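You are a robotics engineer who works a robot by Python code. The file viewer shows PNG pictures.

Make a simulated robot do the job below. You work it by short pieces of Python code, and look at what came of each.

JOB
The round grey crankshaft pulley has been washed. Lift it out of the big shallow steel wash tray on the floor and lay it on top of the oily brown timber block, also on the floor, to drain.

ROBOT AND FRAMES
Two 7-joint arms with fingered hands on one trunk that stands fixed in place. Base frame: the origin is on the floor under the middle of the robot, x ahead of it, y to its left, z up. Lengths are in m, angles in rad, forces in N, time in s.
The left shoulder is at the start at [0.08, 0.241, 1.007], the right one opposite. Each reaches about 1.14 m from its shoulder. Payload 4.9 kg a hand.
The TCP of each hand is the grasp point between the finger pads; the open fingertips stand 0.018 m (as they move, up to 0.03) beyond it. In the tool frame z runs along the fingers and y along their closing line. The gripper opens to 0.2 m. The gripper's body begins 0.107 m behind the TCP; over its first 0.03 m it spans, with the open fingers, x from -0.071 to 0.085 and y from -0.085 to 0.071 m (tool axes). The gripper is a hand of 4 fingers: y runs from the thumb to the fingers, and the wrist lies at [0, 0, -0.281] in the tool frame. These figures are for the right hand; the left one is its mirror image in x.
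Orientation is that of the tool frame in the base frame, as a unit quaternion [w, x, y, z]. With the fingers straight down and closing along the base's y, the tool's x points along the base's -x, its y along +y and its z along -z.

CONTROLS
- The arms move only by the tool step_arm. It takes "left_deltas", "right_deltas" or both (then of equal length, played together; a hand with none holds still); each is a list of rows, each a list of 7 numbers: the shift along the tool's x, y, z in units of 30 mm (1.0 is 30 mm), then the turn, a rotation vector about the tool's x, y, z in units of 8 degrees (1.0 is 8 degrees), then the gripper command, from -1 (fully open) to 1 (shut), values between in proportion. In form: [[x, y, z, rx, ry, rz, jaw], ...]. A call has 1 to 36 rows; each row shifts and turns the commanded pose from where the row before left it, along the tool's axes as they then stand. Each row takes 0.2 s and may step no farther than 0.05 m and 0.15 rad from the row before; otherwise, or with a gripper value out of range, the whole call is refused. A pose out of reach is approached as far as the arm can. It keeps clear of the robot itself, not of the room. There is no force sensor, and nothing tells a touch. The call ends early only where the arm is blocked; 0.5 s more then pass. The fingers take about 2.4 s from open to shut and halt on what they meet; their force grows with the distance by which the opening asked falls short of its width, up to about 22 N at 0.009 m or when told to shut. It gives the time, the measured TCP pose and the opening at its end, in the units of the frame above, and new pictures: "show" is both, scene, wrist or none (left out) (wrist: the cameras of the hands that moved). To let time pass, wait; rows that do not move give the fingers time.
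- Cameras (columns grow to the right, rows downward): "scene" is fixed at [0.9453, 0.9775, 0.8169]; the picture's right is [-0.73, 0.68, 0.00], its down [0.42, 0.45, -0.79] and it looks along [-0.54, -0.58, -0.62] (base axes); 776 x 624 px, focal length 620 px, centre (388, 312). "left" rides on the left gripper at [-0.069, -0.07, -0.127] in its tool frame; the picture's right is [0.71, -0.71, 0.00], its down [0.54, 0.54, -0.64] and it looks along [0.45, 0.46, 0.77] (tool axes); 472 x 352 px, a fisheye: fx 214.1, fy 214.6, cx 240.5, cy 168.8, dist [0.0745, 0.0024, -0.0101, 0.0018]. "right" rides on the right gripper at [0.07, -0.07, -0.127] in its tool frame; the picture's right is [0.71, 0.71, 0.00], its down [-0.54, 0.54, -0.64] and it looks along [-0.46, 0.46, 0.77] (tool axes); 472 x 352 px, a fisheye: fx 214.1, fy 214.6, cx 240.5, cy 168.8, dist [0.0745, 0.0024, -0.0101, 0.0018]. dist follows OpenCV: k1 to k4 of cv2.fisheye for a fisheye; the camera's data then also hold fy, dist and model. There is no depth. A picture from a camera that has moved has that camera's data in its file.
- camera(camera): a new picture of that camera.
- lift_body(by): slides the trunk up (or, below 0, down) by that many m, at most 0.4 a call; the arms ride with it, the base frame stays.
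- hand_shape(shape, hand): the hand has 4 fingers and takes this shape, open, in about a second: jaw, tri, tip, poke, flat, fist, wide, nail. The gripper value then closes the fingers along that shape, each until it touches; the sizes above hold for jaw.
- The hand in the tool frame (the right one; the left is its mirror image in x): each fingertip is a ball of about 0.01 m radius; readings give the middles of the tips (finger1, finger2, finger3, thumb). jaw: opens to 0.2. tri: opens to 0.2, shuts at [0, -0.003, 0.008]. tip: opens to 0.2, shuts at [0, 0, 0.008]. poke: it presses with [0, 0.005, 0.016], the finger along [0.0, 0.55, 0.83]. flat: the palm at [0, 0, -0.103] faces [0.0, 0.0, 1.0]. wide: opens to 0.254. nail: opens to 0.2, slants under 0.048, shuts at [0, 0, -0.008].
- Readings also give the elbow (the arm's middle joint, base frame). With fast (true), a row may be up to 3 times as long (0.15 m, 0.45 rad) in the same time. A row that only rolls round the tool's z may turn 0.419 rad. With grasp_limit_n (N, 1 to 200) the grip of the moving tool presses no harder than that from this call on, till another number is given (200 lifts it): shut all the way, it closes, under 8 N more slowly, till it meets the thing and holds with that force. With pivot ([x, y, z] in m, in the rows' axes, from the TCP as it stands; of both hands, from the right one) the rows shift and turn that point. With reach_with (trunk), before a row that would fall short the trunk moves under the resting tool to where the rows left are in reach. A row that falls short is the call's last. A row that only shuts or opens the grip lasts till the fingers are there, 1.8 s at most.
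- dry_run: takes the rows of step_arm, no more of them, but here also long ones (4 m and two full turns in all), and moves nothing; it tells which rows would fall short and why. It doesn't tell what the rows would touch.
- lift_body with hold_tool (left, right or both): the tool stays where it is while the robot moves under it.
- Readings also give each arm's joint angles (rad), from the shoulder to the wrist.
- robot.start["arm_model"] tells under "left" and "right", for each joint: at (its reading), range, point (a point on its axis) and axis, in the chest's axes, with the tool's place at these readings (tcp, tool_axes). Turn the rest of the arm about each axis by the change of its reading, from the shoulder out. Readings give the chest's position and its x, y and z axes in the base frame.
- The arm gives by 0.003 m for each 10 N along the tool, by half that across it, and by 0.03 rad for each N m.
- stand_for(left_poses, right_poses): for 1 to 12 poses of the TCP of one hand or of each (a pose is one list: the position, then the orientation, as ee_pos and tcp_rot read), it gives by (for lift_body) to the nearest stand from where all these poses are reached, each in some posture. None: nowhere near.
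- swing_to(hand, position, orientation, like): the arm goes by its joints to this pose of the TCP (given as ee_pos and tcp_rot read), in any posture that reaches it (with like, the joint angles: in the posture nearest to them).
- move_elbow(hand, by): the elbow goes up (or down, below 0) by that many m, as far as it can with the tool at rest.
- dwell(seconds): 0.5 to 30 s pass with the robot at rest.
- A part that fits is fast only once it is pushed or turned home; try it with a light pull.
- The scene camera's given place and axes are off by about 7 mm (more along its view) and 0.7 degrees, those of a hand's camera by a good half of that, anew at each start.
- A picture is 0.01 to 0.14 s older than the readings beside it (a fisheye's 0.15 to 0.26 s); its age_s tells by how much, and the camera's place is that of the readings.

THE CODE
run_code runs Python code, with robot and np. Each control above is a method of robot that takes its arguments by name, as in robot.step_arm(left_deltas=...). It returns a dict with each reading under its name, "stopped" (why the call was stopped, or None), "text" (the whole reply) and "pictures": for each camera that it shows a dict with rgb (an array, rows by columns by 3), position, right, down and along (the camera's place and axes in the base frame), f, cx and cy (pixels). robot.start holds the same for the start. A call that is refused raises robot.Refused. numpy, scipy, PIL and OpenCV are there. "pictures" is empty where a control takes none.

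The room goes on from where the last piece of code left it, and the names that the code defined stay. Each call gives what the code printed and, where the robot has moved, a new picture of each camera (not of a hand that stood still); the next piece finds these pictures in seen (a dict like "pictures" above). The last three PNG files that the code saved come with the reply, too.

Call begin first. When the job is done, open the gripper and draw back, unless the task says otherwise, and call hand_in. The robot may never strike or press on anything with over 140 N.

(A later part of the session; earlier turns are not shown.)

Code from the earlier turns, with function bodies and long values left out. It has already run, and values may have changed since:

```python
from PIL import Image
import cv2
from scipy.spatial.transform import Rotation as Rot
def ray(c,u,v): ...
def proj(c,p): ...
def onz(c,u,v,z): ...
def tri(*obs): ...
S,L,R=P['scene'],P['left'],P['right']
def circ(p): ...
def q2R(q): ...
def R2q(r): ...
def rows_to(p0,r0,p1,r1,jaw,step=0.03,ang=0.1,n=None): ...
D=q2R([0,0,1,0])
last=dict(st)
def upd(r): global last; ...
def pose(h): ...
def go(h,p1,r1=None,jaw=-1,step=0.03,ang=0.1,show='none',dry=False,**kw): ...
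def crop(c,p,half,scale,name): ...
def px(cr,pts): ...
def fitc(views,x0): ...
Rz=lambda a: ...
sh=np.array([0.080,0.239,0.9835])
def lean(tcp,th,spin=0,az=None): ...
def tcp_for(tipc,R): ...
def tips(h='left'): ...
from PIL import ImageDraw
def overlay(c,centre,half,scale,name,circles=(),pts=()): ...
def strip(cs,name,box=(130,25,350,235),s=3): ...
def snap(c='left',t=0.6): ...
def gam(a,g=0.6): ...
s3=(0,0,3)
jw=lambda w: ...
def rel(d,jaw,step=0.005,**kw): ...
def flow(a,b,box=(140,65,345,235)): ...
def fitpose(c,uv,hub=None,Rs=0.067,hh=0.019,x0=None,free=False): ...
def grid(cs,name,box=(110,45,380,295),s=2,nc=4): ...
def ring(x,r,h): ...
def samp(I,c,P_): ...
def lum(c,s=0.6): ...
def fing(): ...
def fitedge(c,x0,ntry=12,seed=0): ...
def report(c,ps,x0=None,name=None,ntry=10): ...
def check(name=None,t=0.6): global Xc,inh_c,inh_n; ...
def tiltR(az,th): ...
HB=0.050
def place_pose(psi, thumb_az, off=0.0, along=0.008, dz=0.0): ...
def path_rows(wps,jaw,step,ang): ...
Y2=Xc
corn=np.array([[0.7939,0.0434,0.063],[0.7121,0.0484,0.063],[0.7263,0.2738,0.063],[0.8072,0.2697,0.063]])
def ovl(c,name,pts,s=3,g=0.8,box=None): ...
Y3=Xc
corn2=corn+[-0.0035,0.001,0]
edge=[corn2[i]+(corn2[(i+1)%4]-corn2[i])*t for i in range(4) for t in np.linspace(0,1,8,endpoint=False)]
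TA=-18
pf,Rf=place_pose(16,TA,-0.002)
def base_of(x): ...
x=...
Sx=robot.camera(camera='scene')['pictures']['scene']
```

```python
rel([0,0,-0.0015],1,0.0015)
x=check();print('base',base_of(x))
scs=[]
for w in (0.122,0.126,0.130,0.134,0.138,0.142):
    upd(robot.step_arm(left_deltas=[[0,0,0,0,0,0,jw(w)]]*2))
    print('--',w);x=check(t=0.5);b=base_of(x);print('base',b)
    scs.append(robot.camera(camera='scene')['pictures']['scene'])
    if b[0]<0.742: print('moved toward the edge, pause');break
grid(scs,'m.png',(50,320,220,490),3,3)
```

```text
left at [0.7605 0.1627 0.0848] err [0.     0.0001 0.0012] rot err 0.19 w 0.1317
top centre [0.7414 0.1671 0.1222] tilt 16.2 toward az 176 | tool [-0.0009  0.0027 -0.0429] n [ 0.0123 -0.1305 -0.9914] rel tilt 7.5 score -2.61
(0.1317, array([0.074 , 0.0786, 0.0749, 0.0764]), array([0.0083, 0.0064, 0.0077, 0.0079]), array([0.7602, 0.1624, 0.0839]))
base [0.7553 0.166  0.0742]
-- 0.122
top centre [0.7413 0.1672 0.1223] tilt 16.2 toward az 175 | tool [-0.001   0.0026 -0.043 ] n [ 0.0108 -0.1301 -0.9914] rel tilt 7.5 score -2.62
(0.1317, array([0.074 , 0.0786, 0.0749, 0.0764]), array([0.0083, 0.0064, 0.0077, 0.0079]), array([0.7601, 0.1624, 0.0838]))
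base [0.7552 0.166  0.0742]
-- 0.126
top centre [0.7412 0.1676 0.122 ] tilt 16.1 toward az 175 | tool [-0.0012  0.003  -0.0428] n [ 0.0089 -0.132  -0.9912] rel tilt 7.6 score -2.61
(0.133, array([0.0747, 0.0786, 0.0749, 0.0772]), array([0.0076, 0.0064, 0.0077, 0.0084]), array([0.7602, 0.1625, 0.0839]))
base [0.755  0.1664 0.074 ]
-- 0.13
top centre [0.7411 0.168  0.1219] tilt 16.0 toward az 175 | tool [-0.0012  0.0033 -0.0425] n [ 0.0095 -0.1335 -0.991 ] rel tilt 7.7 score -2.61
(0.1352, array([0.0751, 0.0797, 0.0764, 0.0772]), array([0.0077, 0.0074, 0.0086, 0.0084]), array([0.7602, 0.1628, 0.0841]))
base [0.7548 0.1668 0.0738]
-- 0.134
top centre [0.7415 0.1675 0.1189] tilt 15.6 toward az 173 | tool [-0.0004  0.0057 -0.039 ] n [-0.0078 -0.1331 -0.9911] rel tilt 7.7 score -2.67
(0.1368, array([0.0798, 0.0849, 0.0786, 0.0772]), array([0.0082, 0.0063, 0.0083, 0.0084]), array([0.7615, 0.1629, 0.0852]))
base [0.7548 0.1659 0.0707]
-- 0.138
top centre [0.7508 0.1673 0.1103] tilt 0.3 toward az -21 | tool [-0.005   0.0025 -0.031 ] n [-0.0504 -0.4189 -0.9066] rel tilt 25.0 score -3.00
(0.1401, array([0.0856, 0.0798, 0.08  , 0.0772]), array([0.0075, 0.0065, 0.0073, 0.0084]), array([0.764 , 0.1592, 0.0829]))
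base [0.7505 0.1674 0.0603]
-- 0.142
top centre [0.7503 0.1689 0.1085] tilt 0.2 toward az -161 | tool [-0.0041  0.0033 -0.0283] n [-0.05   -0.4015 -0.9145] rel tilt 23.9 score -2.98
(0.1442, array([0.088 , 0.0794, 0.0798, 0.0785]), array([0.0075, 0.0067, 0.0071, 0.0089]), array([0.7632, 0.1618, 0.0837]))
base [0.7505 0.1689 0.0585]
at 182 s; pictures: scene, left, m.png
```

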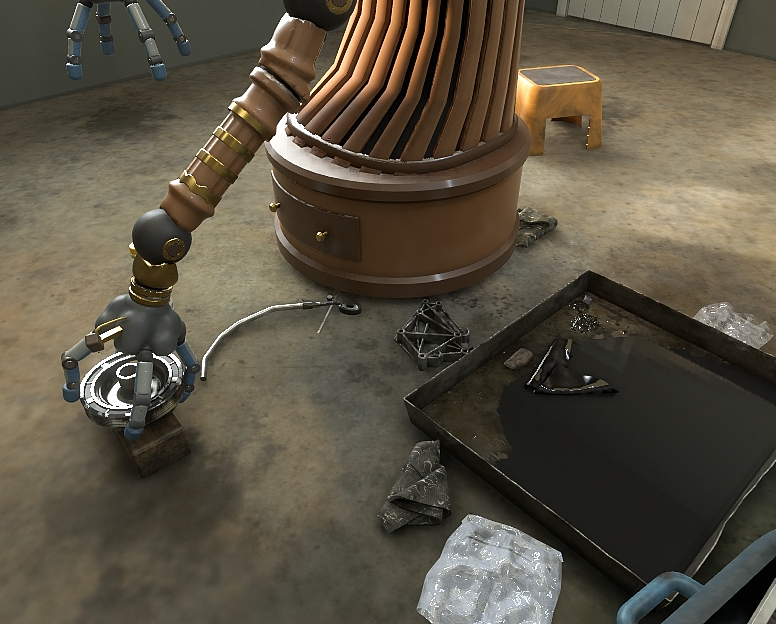

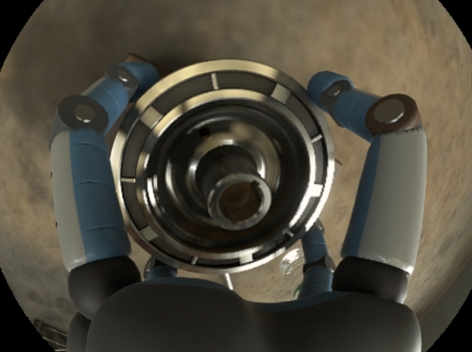

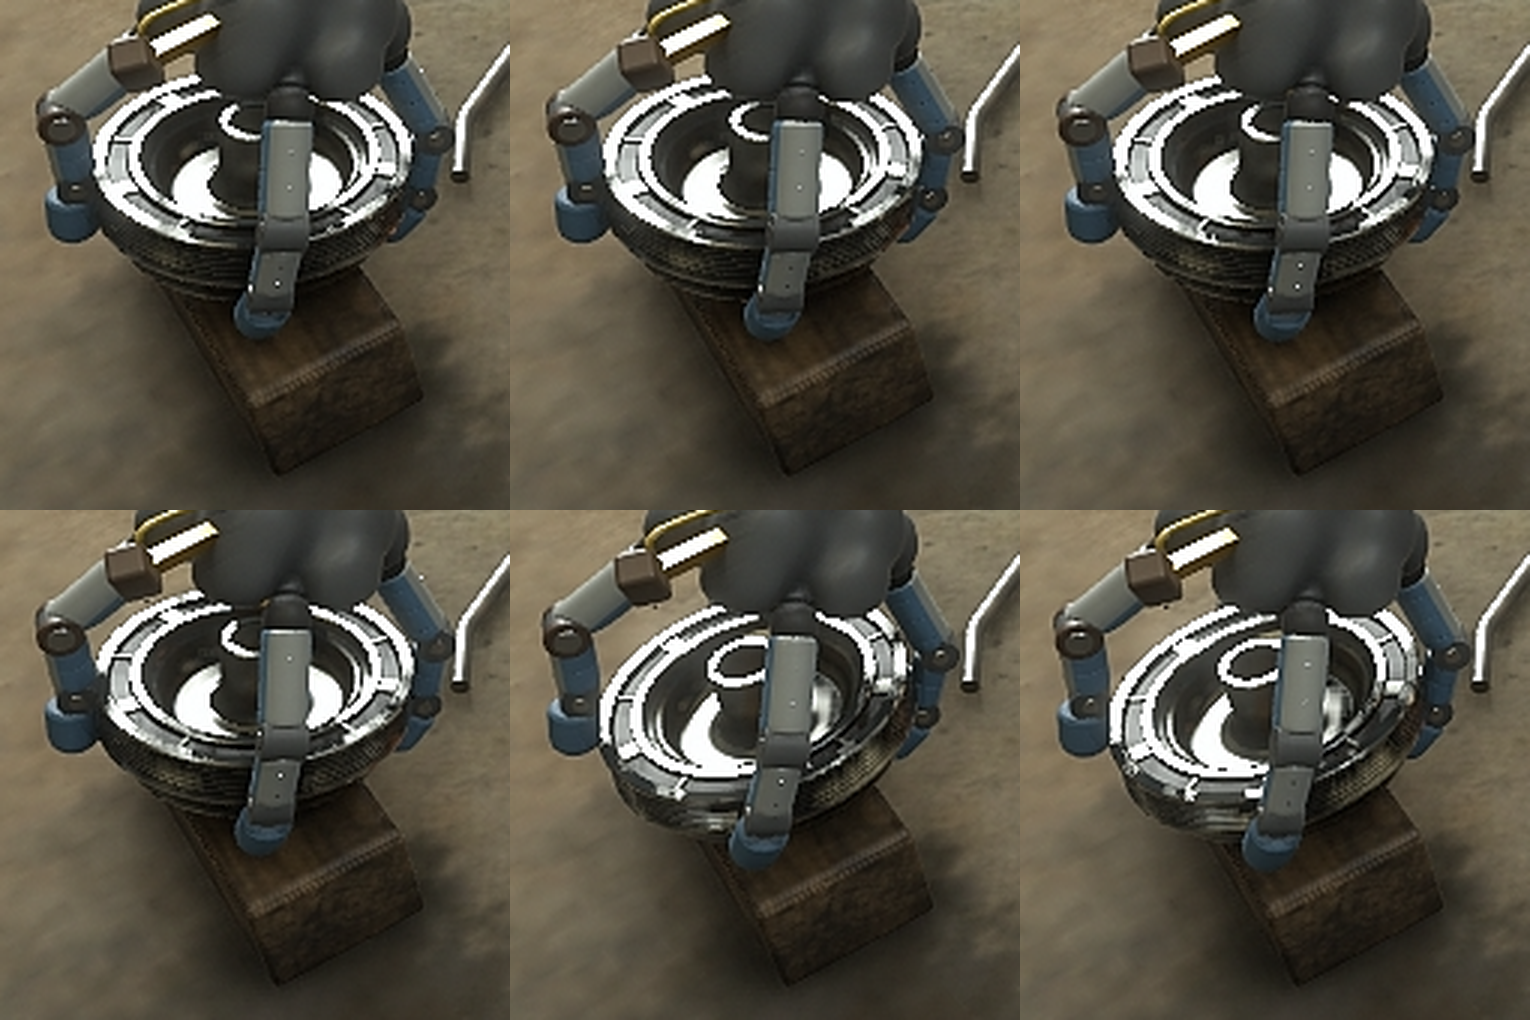

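```python
p,r=pose('left')
def row(d,w): return [*(r.inv().apply(d)/0.03),0,0,0,jw(w)]
rows=[row([0,0.001,0],0.148),row([0,0.001,0],0.154),row([0,0.001,0.001],0.160),row([-0.001,0.001,0.001],0.168),row([-0.001,0.001,0.002],0.178),row([-0.001,0,0.002],0.188),row([0,0,0.002],0.2),row([0,0,0],0.2)]
upd(robot.step_arm(left_deltas=[[float(a) for a in q] for q in rows]))
x=check('j.png',0.8);T=tips();print(T,np.linalg.norm(T[:,:2]-x[:2],axis=1))
Sx=robot.camera(camera='scene')['pictures']['scene']
ovl(Sx,'k.png',[],5,0.8,(40,270,260,490))
```

```text
top centre [0.75   0.1698 0.1097] tilt 0.5 toward az -142 | tool [-0.0009 -0.0012 -0.0205] n [-0.0617 -0.3915 -0.9181] rel tilt 23.4 score -2.91
(0.1998, array([0.1094, 0.1101, 0.1092, 0.11  ]), array([0.0075, 0.0075, 0.0083, 0.0087]), array([0.7569, 0.1681, 0.0904]))
[[0.792  0.272  0.0909]
 [0.6643 0.2006 0.04  ]
 [0.7278 0.0636 0.0752]
 [0.8558 0.1345 0.1259]] [0.1104 0.0911 0.1085 0.1115]
at 185 s; pictures: scene, left, j.png, k.png
```

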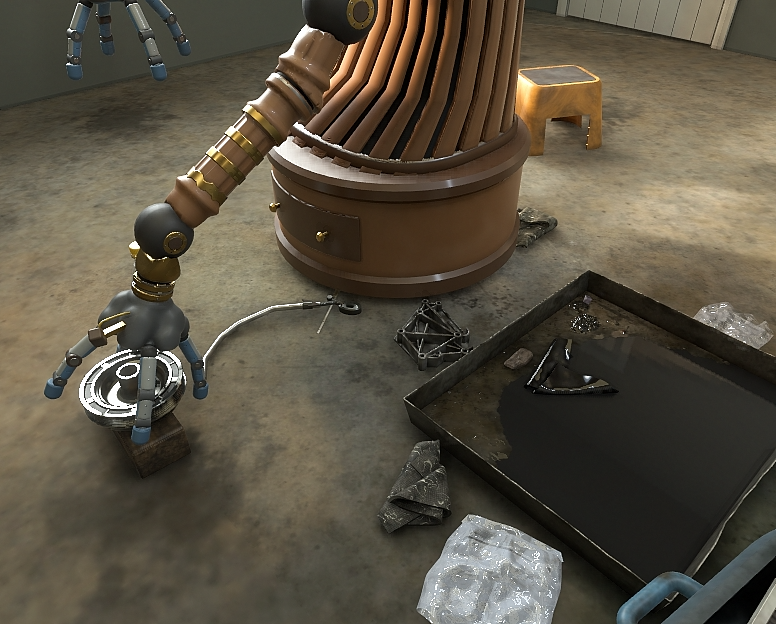

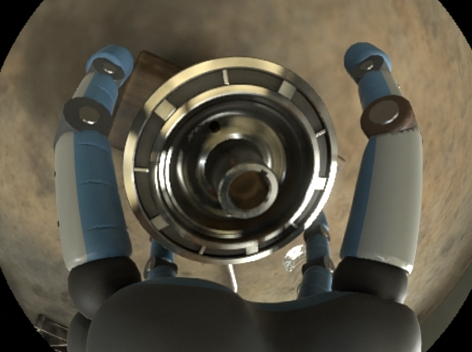

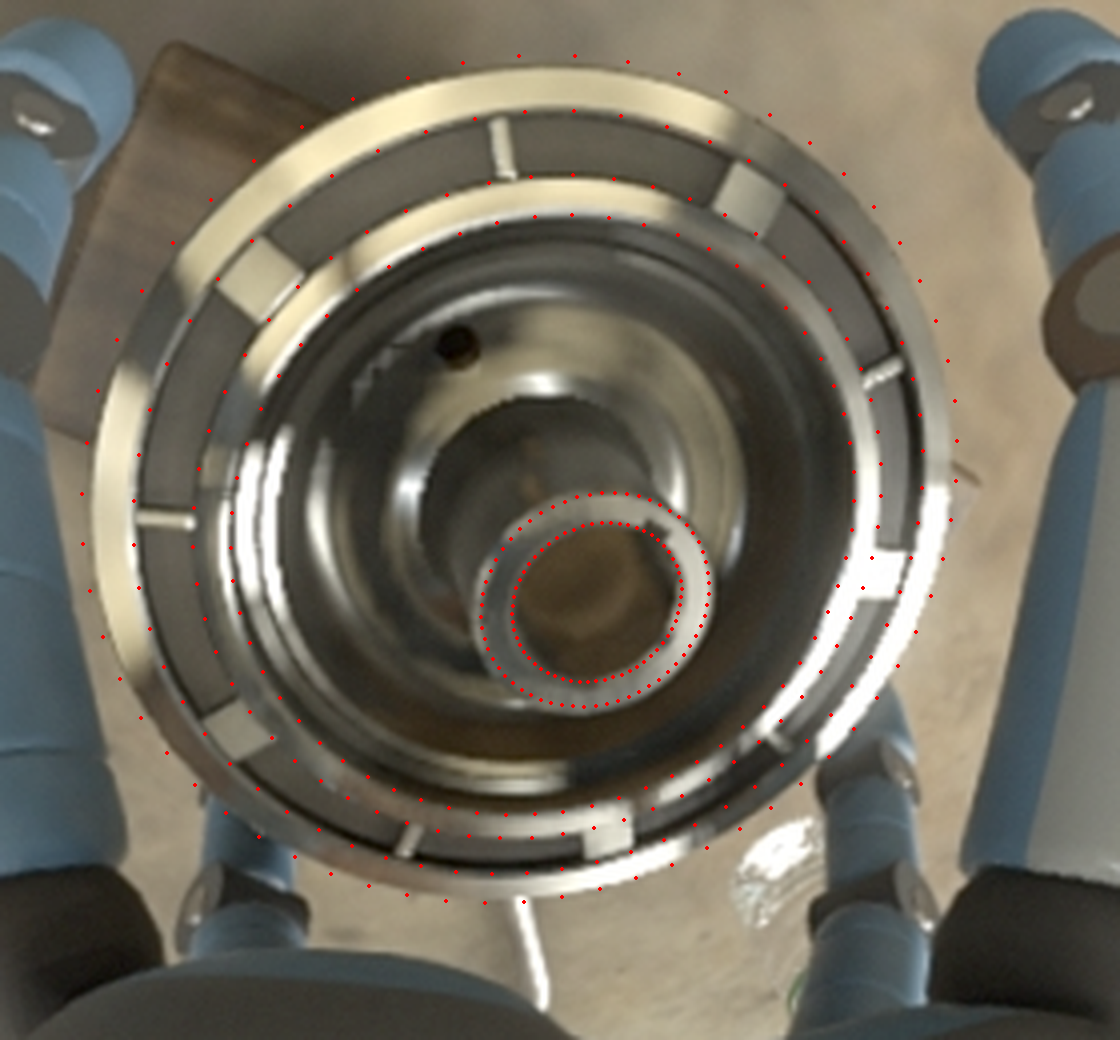

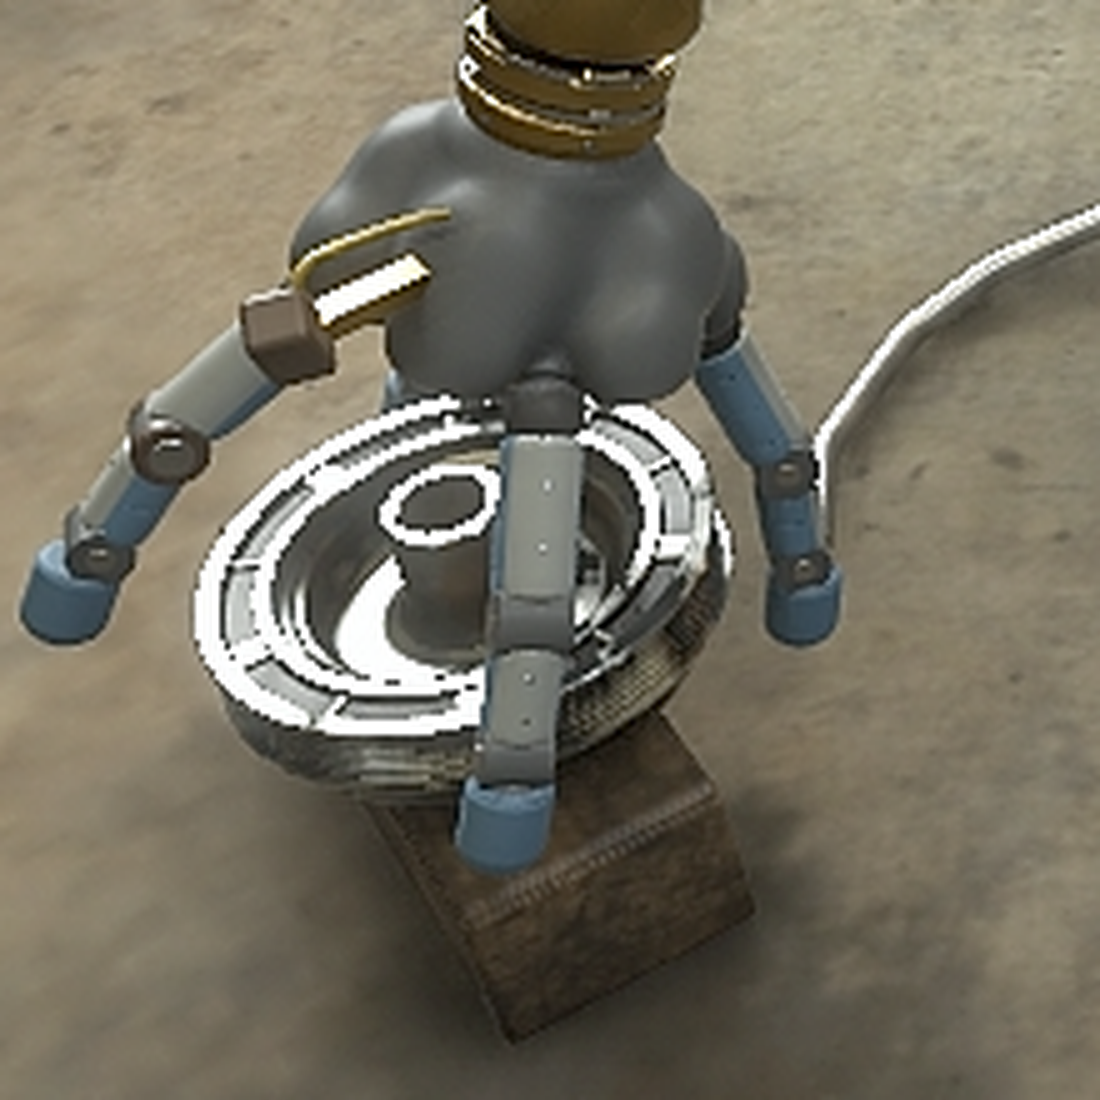

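```python
p,r=pose('left')
go('left',p+r.apply([0,0,-0.085]),None,jaw=-1,step=0.008)
p,r=pose('left')
go('left',p+[0,0.01,0.05],None,jaw=-1,step=0.012)
F1=snap('left',0.8)
xf=report(F1,pose('left'),x0=np.r_[x[:3],0,0],ntry=5)
ovl(F1,'j.png',[])
go('left',[0.58,0.36,0.40],Rz(40)*D,jaw=-1,step=0.025,ang=0.07)
Sa=snap('scene',1.0);Sb=snap('scene',5.0)
box=(60,320,220,490)
grid([S,Sa,Sb],'k.png',box,4,3)
d=np.abs(cv2.GaussianBlur(S['rgb'],(5,5),0).astype(int)-cv2.GaussianBlur(Sb['rgb'],(5,5),0)).max(2)
Image.fromarray(np.clip(d*4,0,255).astype(np.uint8)).save('m.png')
```

```text
left at [0.7242 0.1727 0.1677] err [ 0.0011 -0.0003 -0.0005] rot err 0.0 w 0.1998
left at [0.723  0.1827 0.22  ] err [-0.0012  0.      0.0023] rot err 0.0 w 0.1998
top centre [0.7499 0.1697 0.1125] tilt 0.4 toward az -70 | tool [0.0116 0.0154 0.1097] n [-0.0629 -0.3995 -0.9146] rel tilt 23.9 score -2.91
left at [0.5795 0.3595 0.3968] err [-0.0005 -0.0005 -0.0032] rot err 0.29 w 0.1998
at 200 s; pictures: scene, left, j.png, k.png, m.png
```

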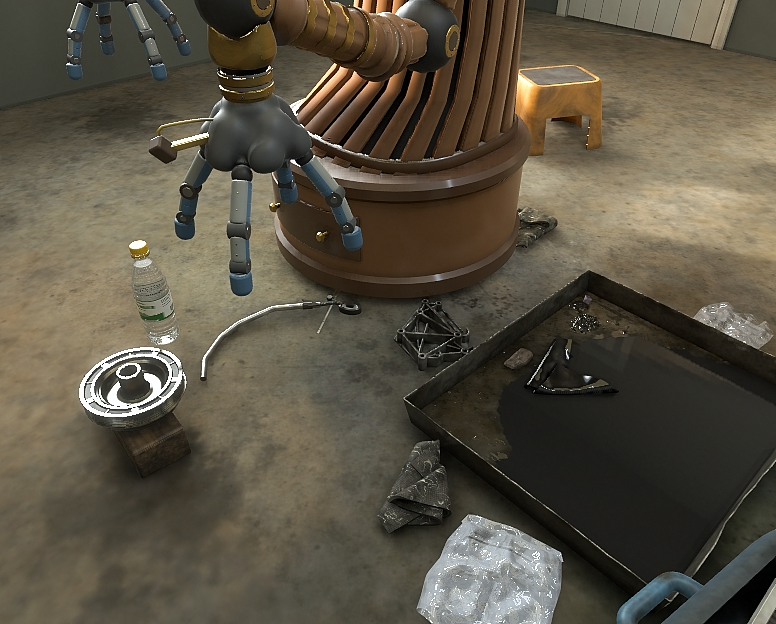

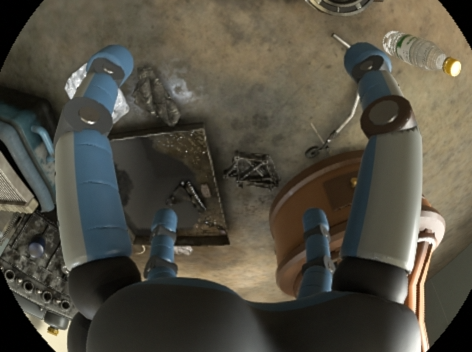

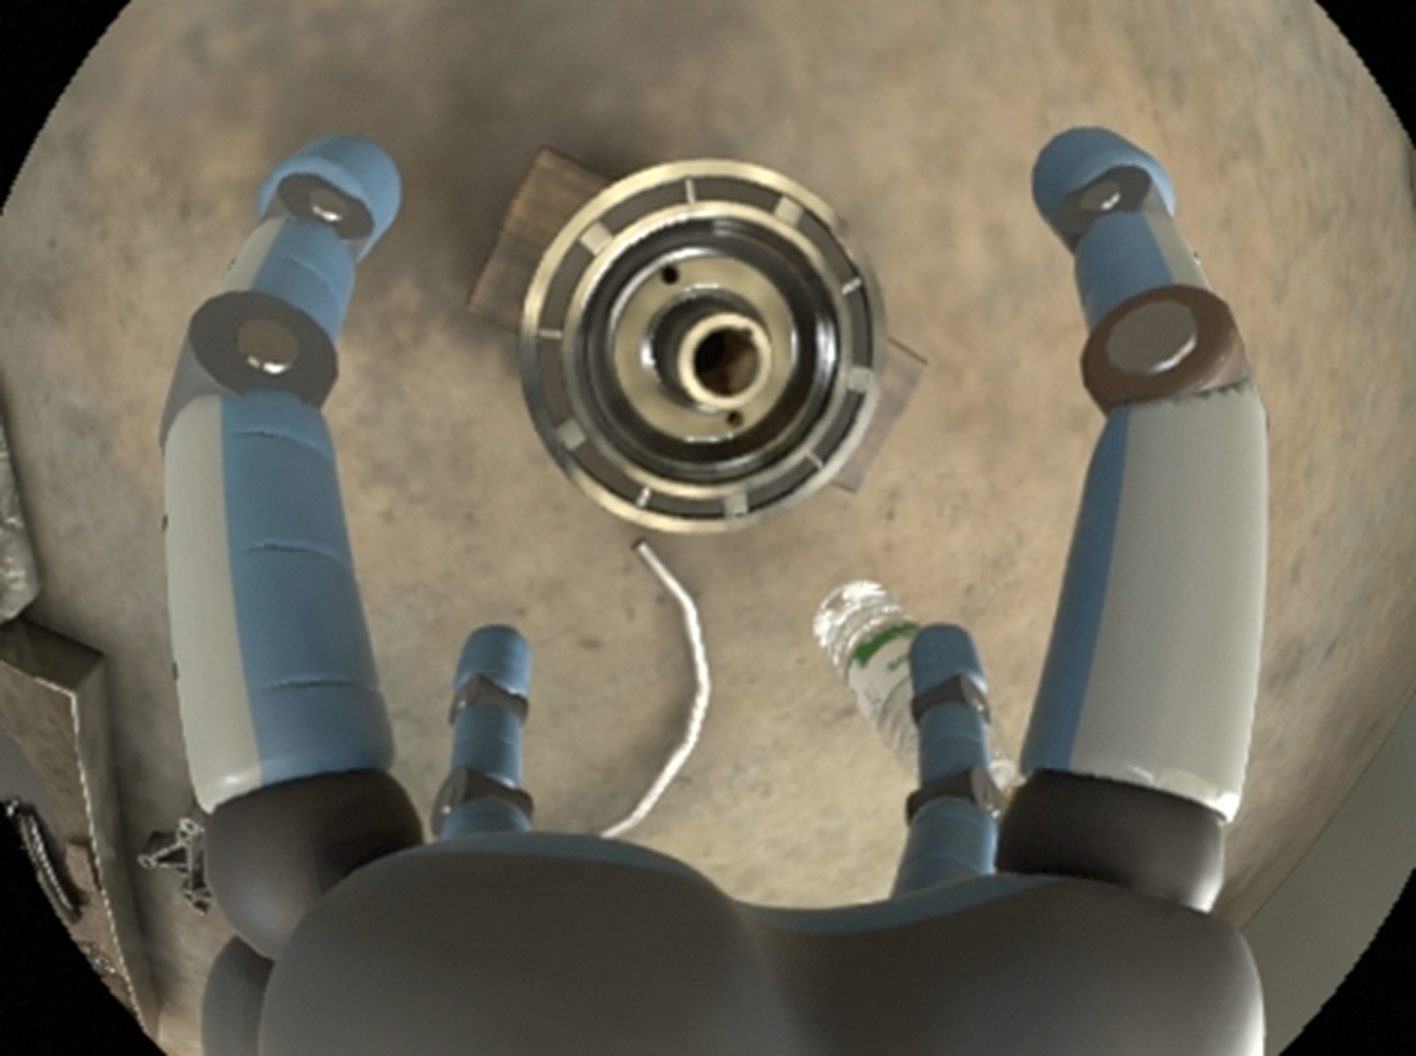

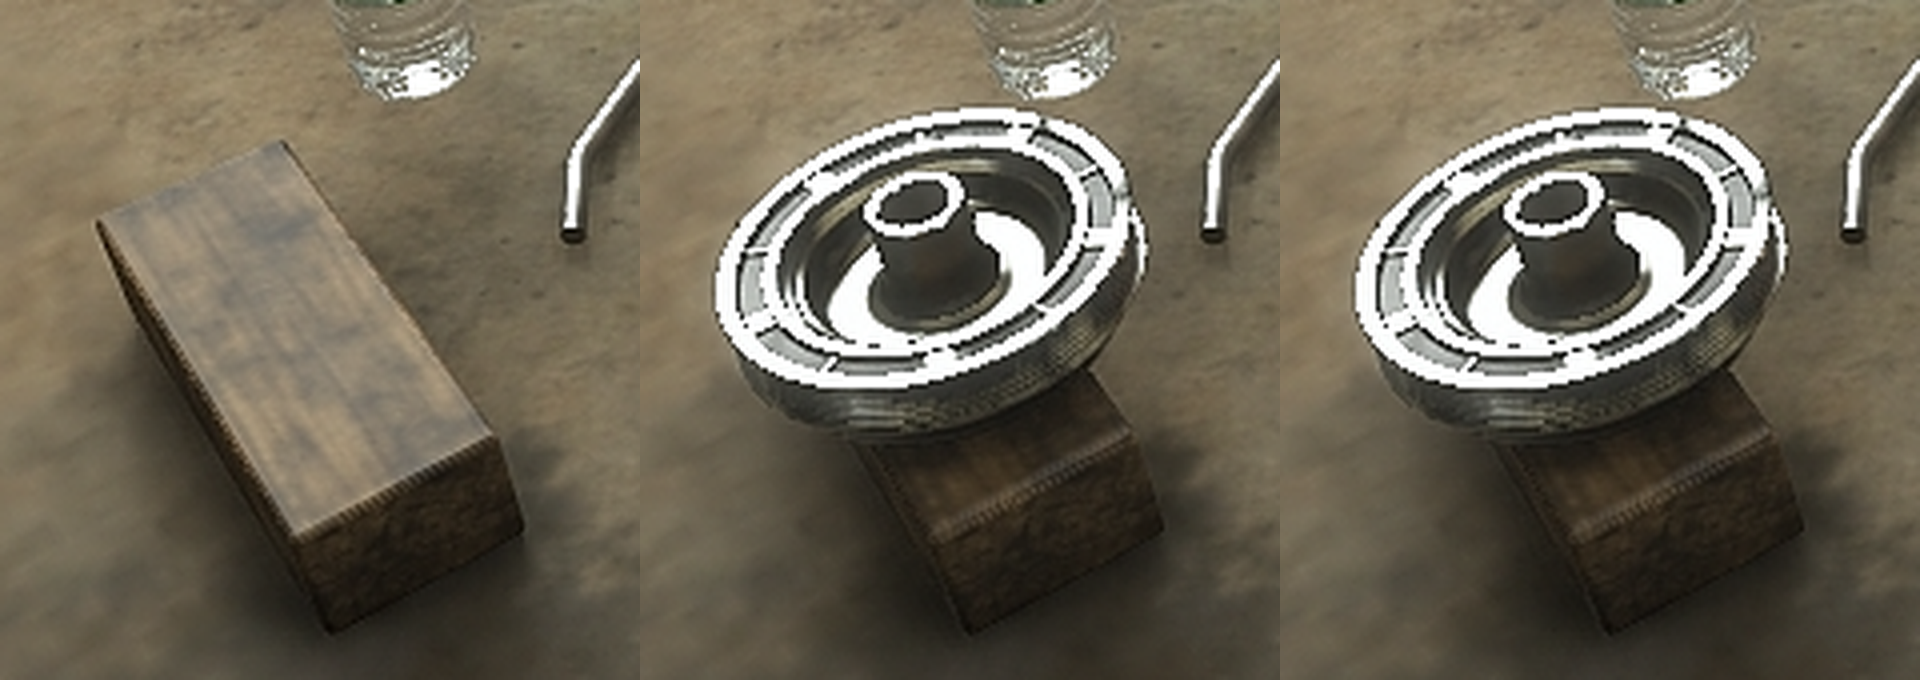

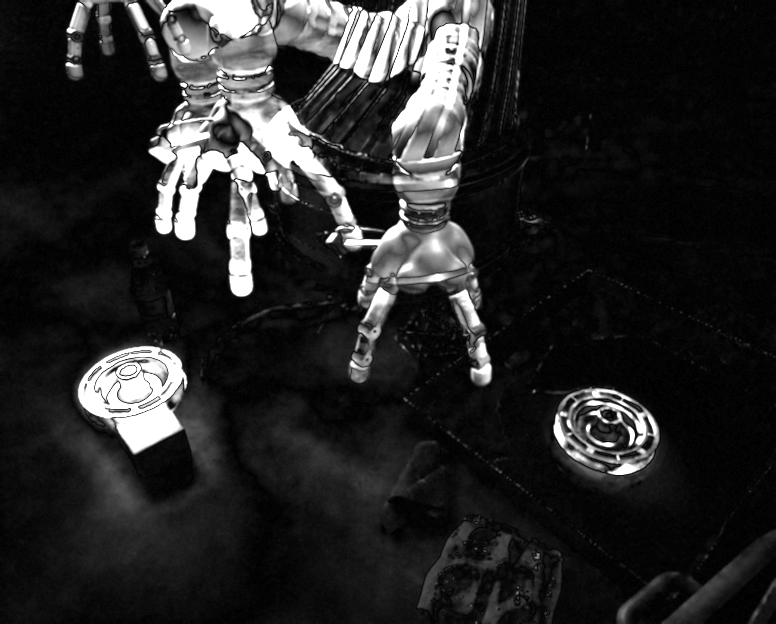

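Request:
hand_in()

```text
Handed in.
```

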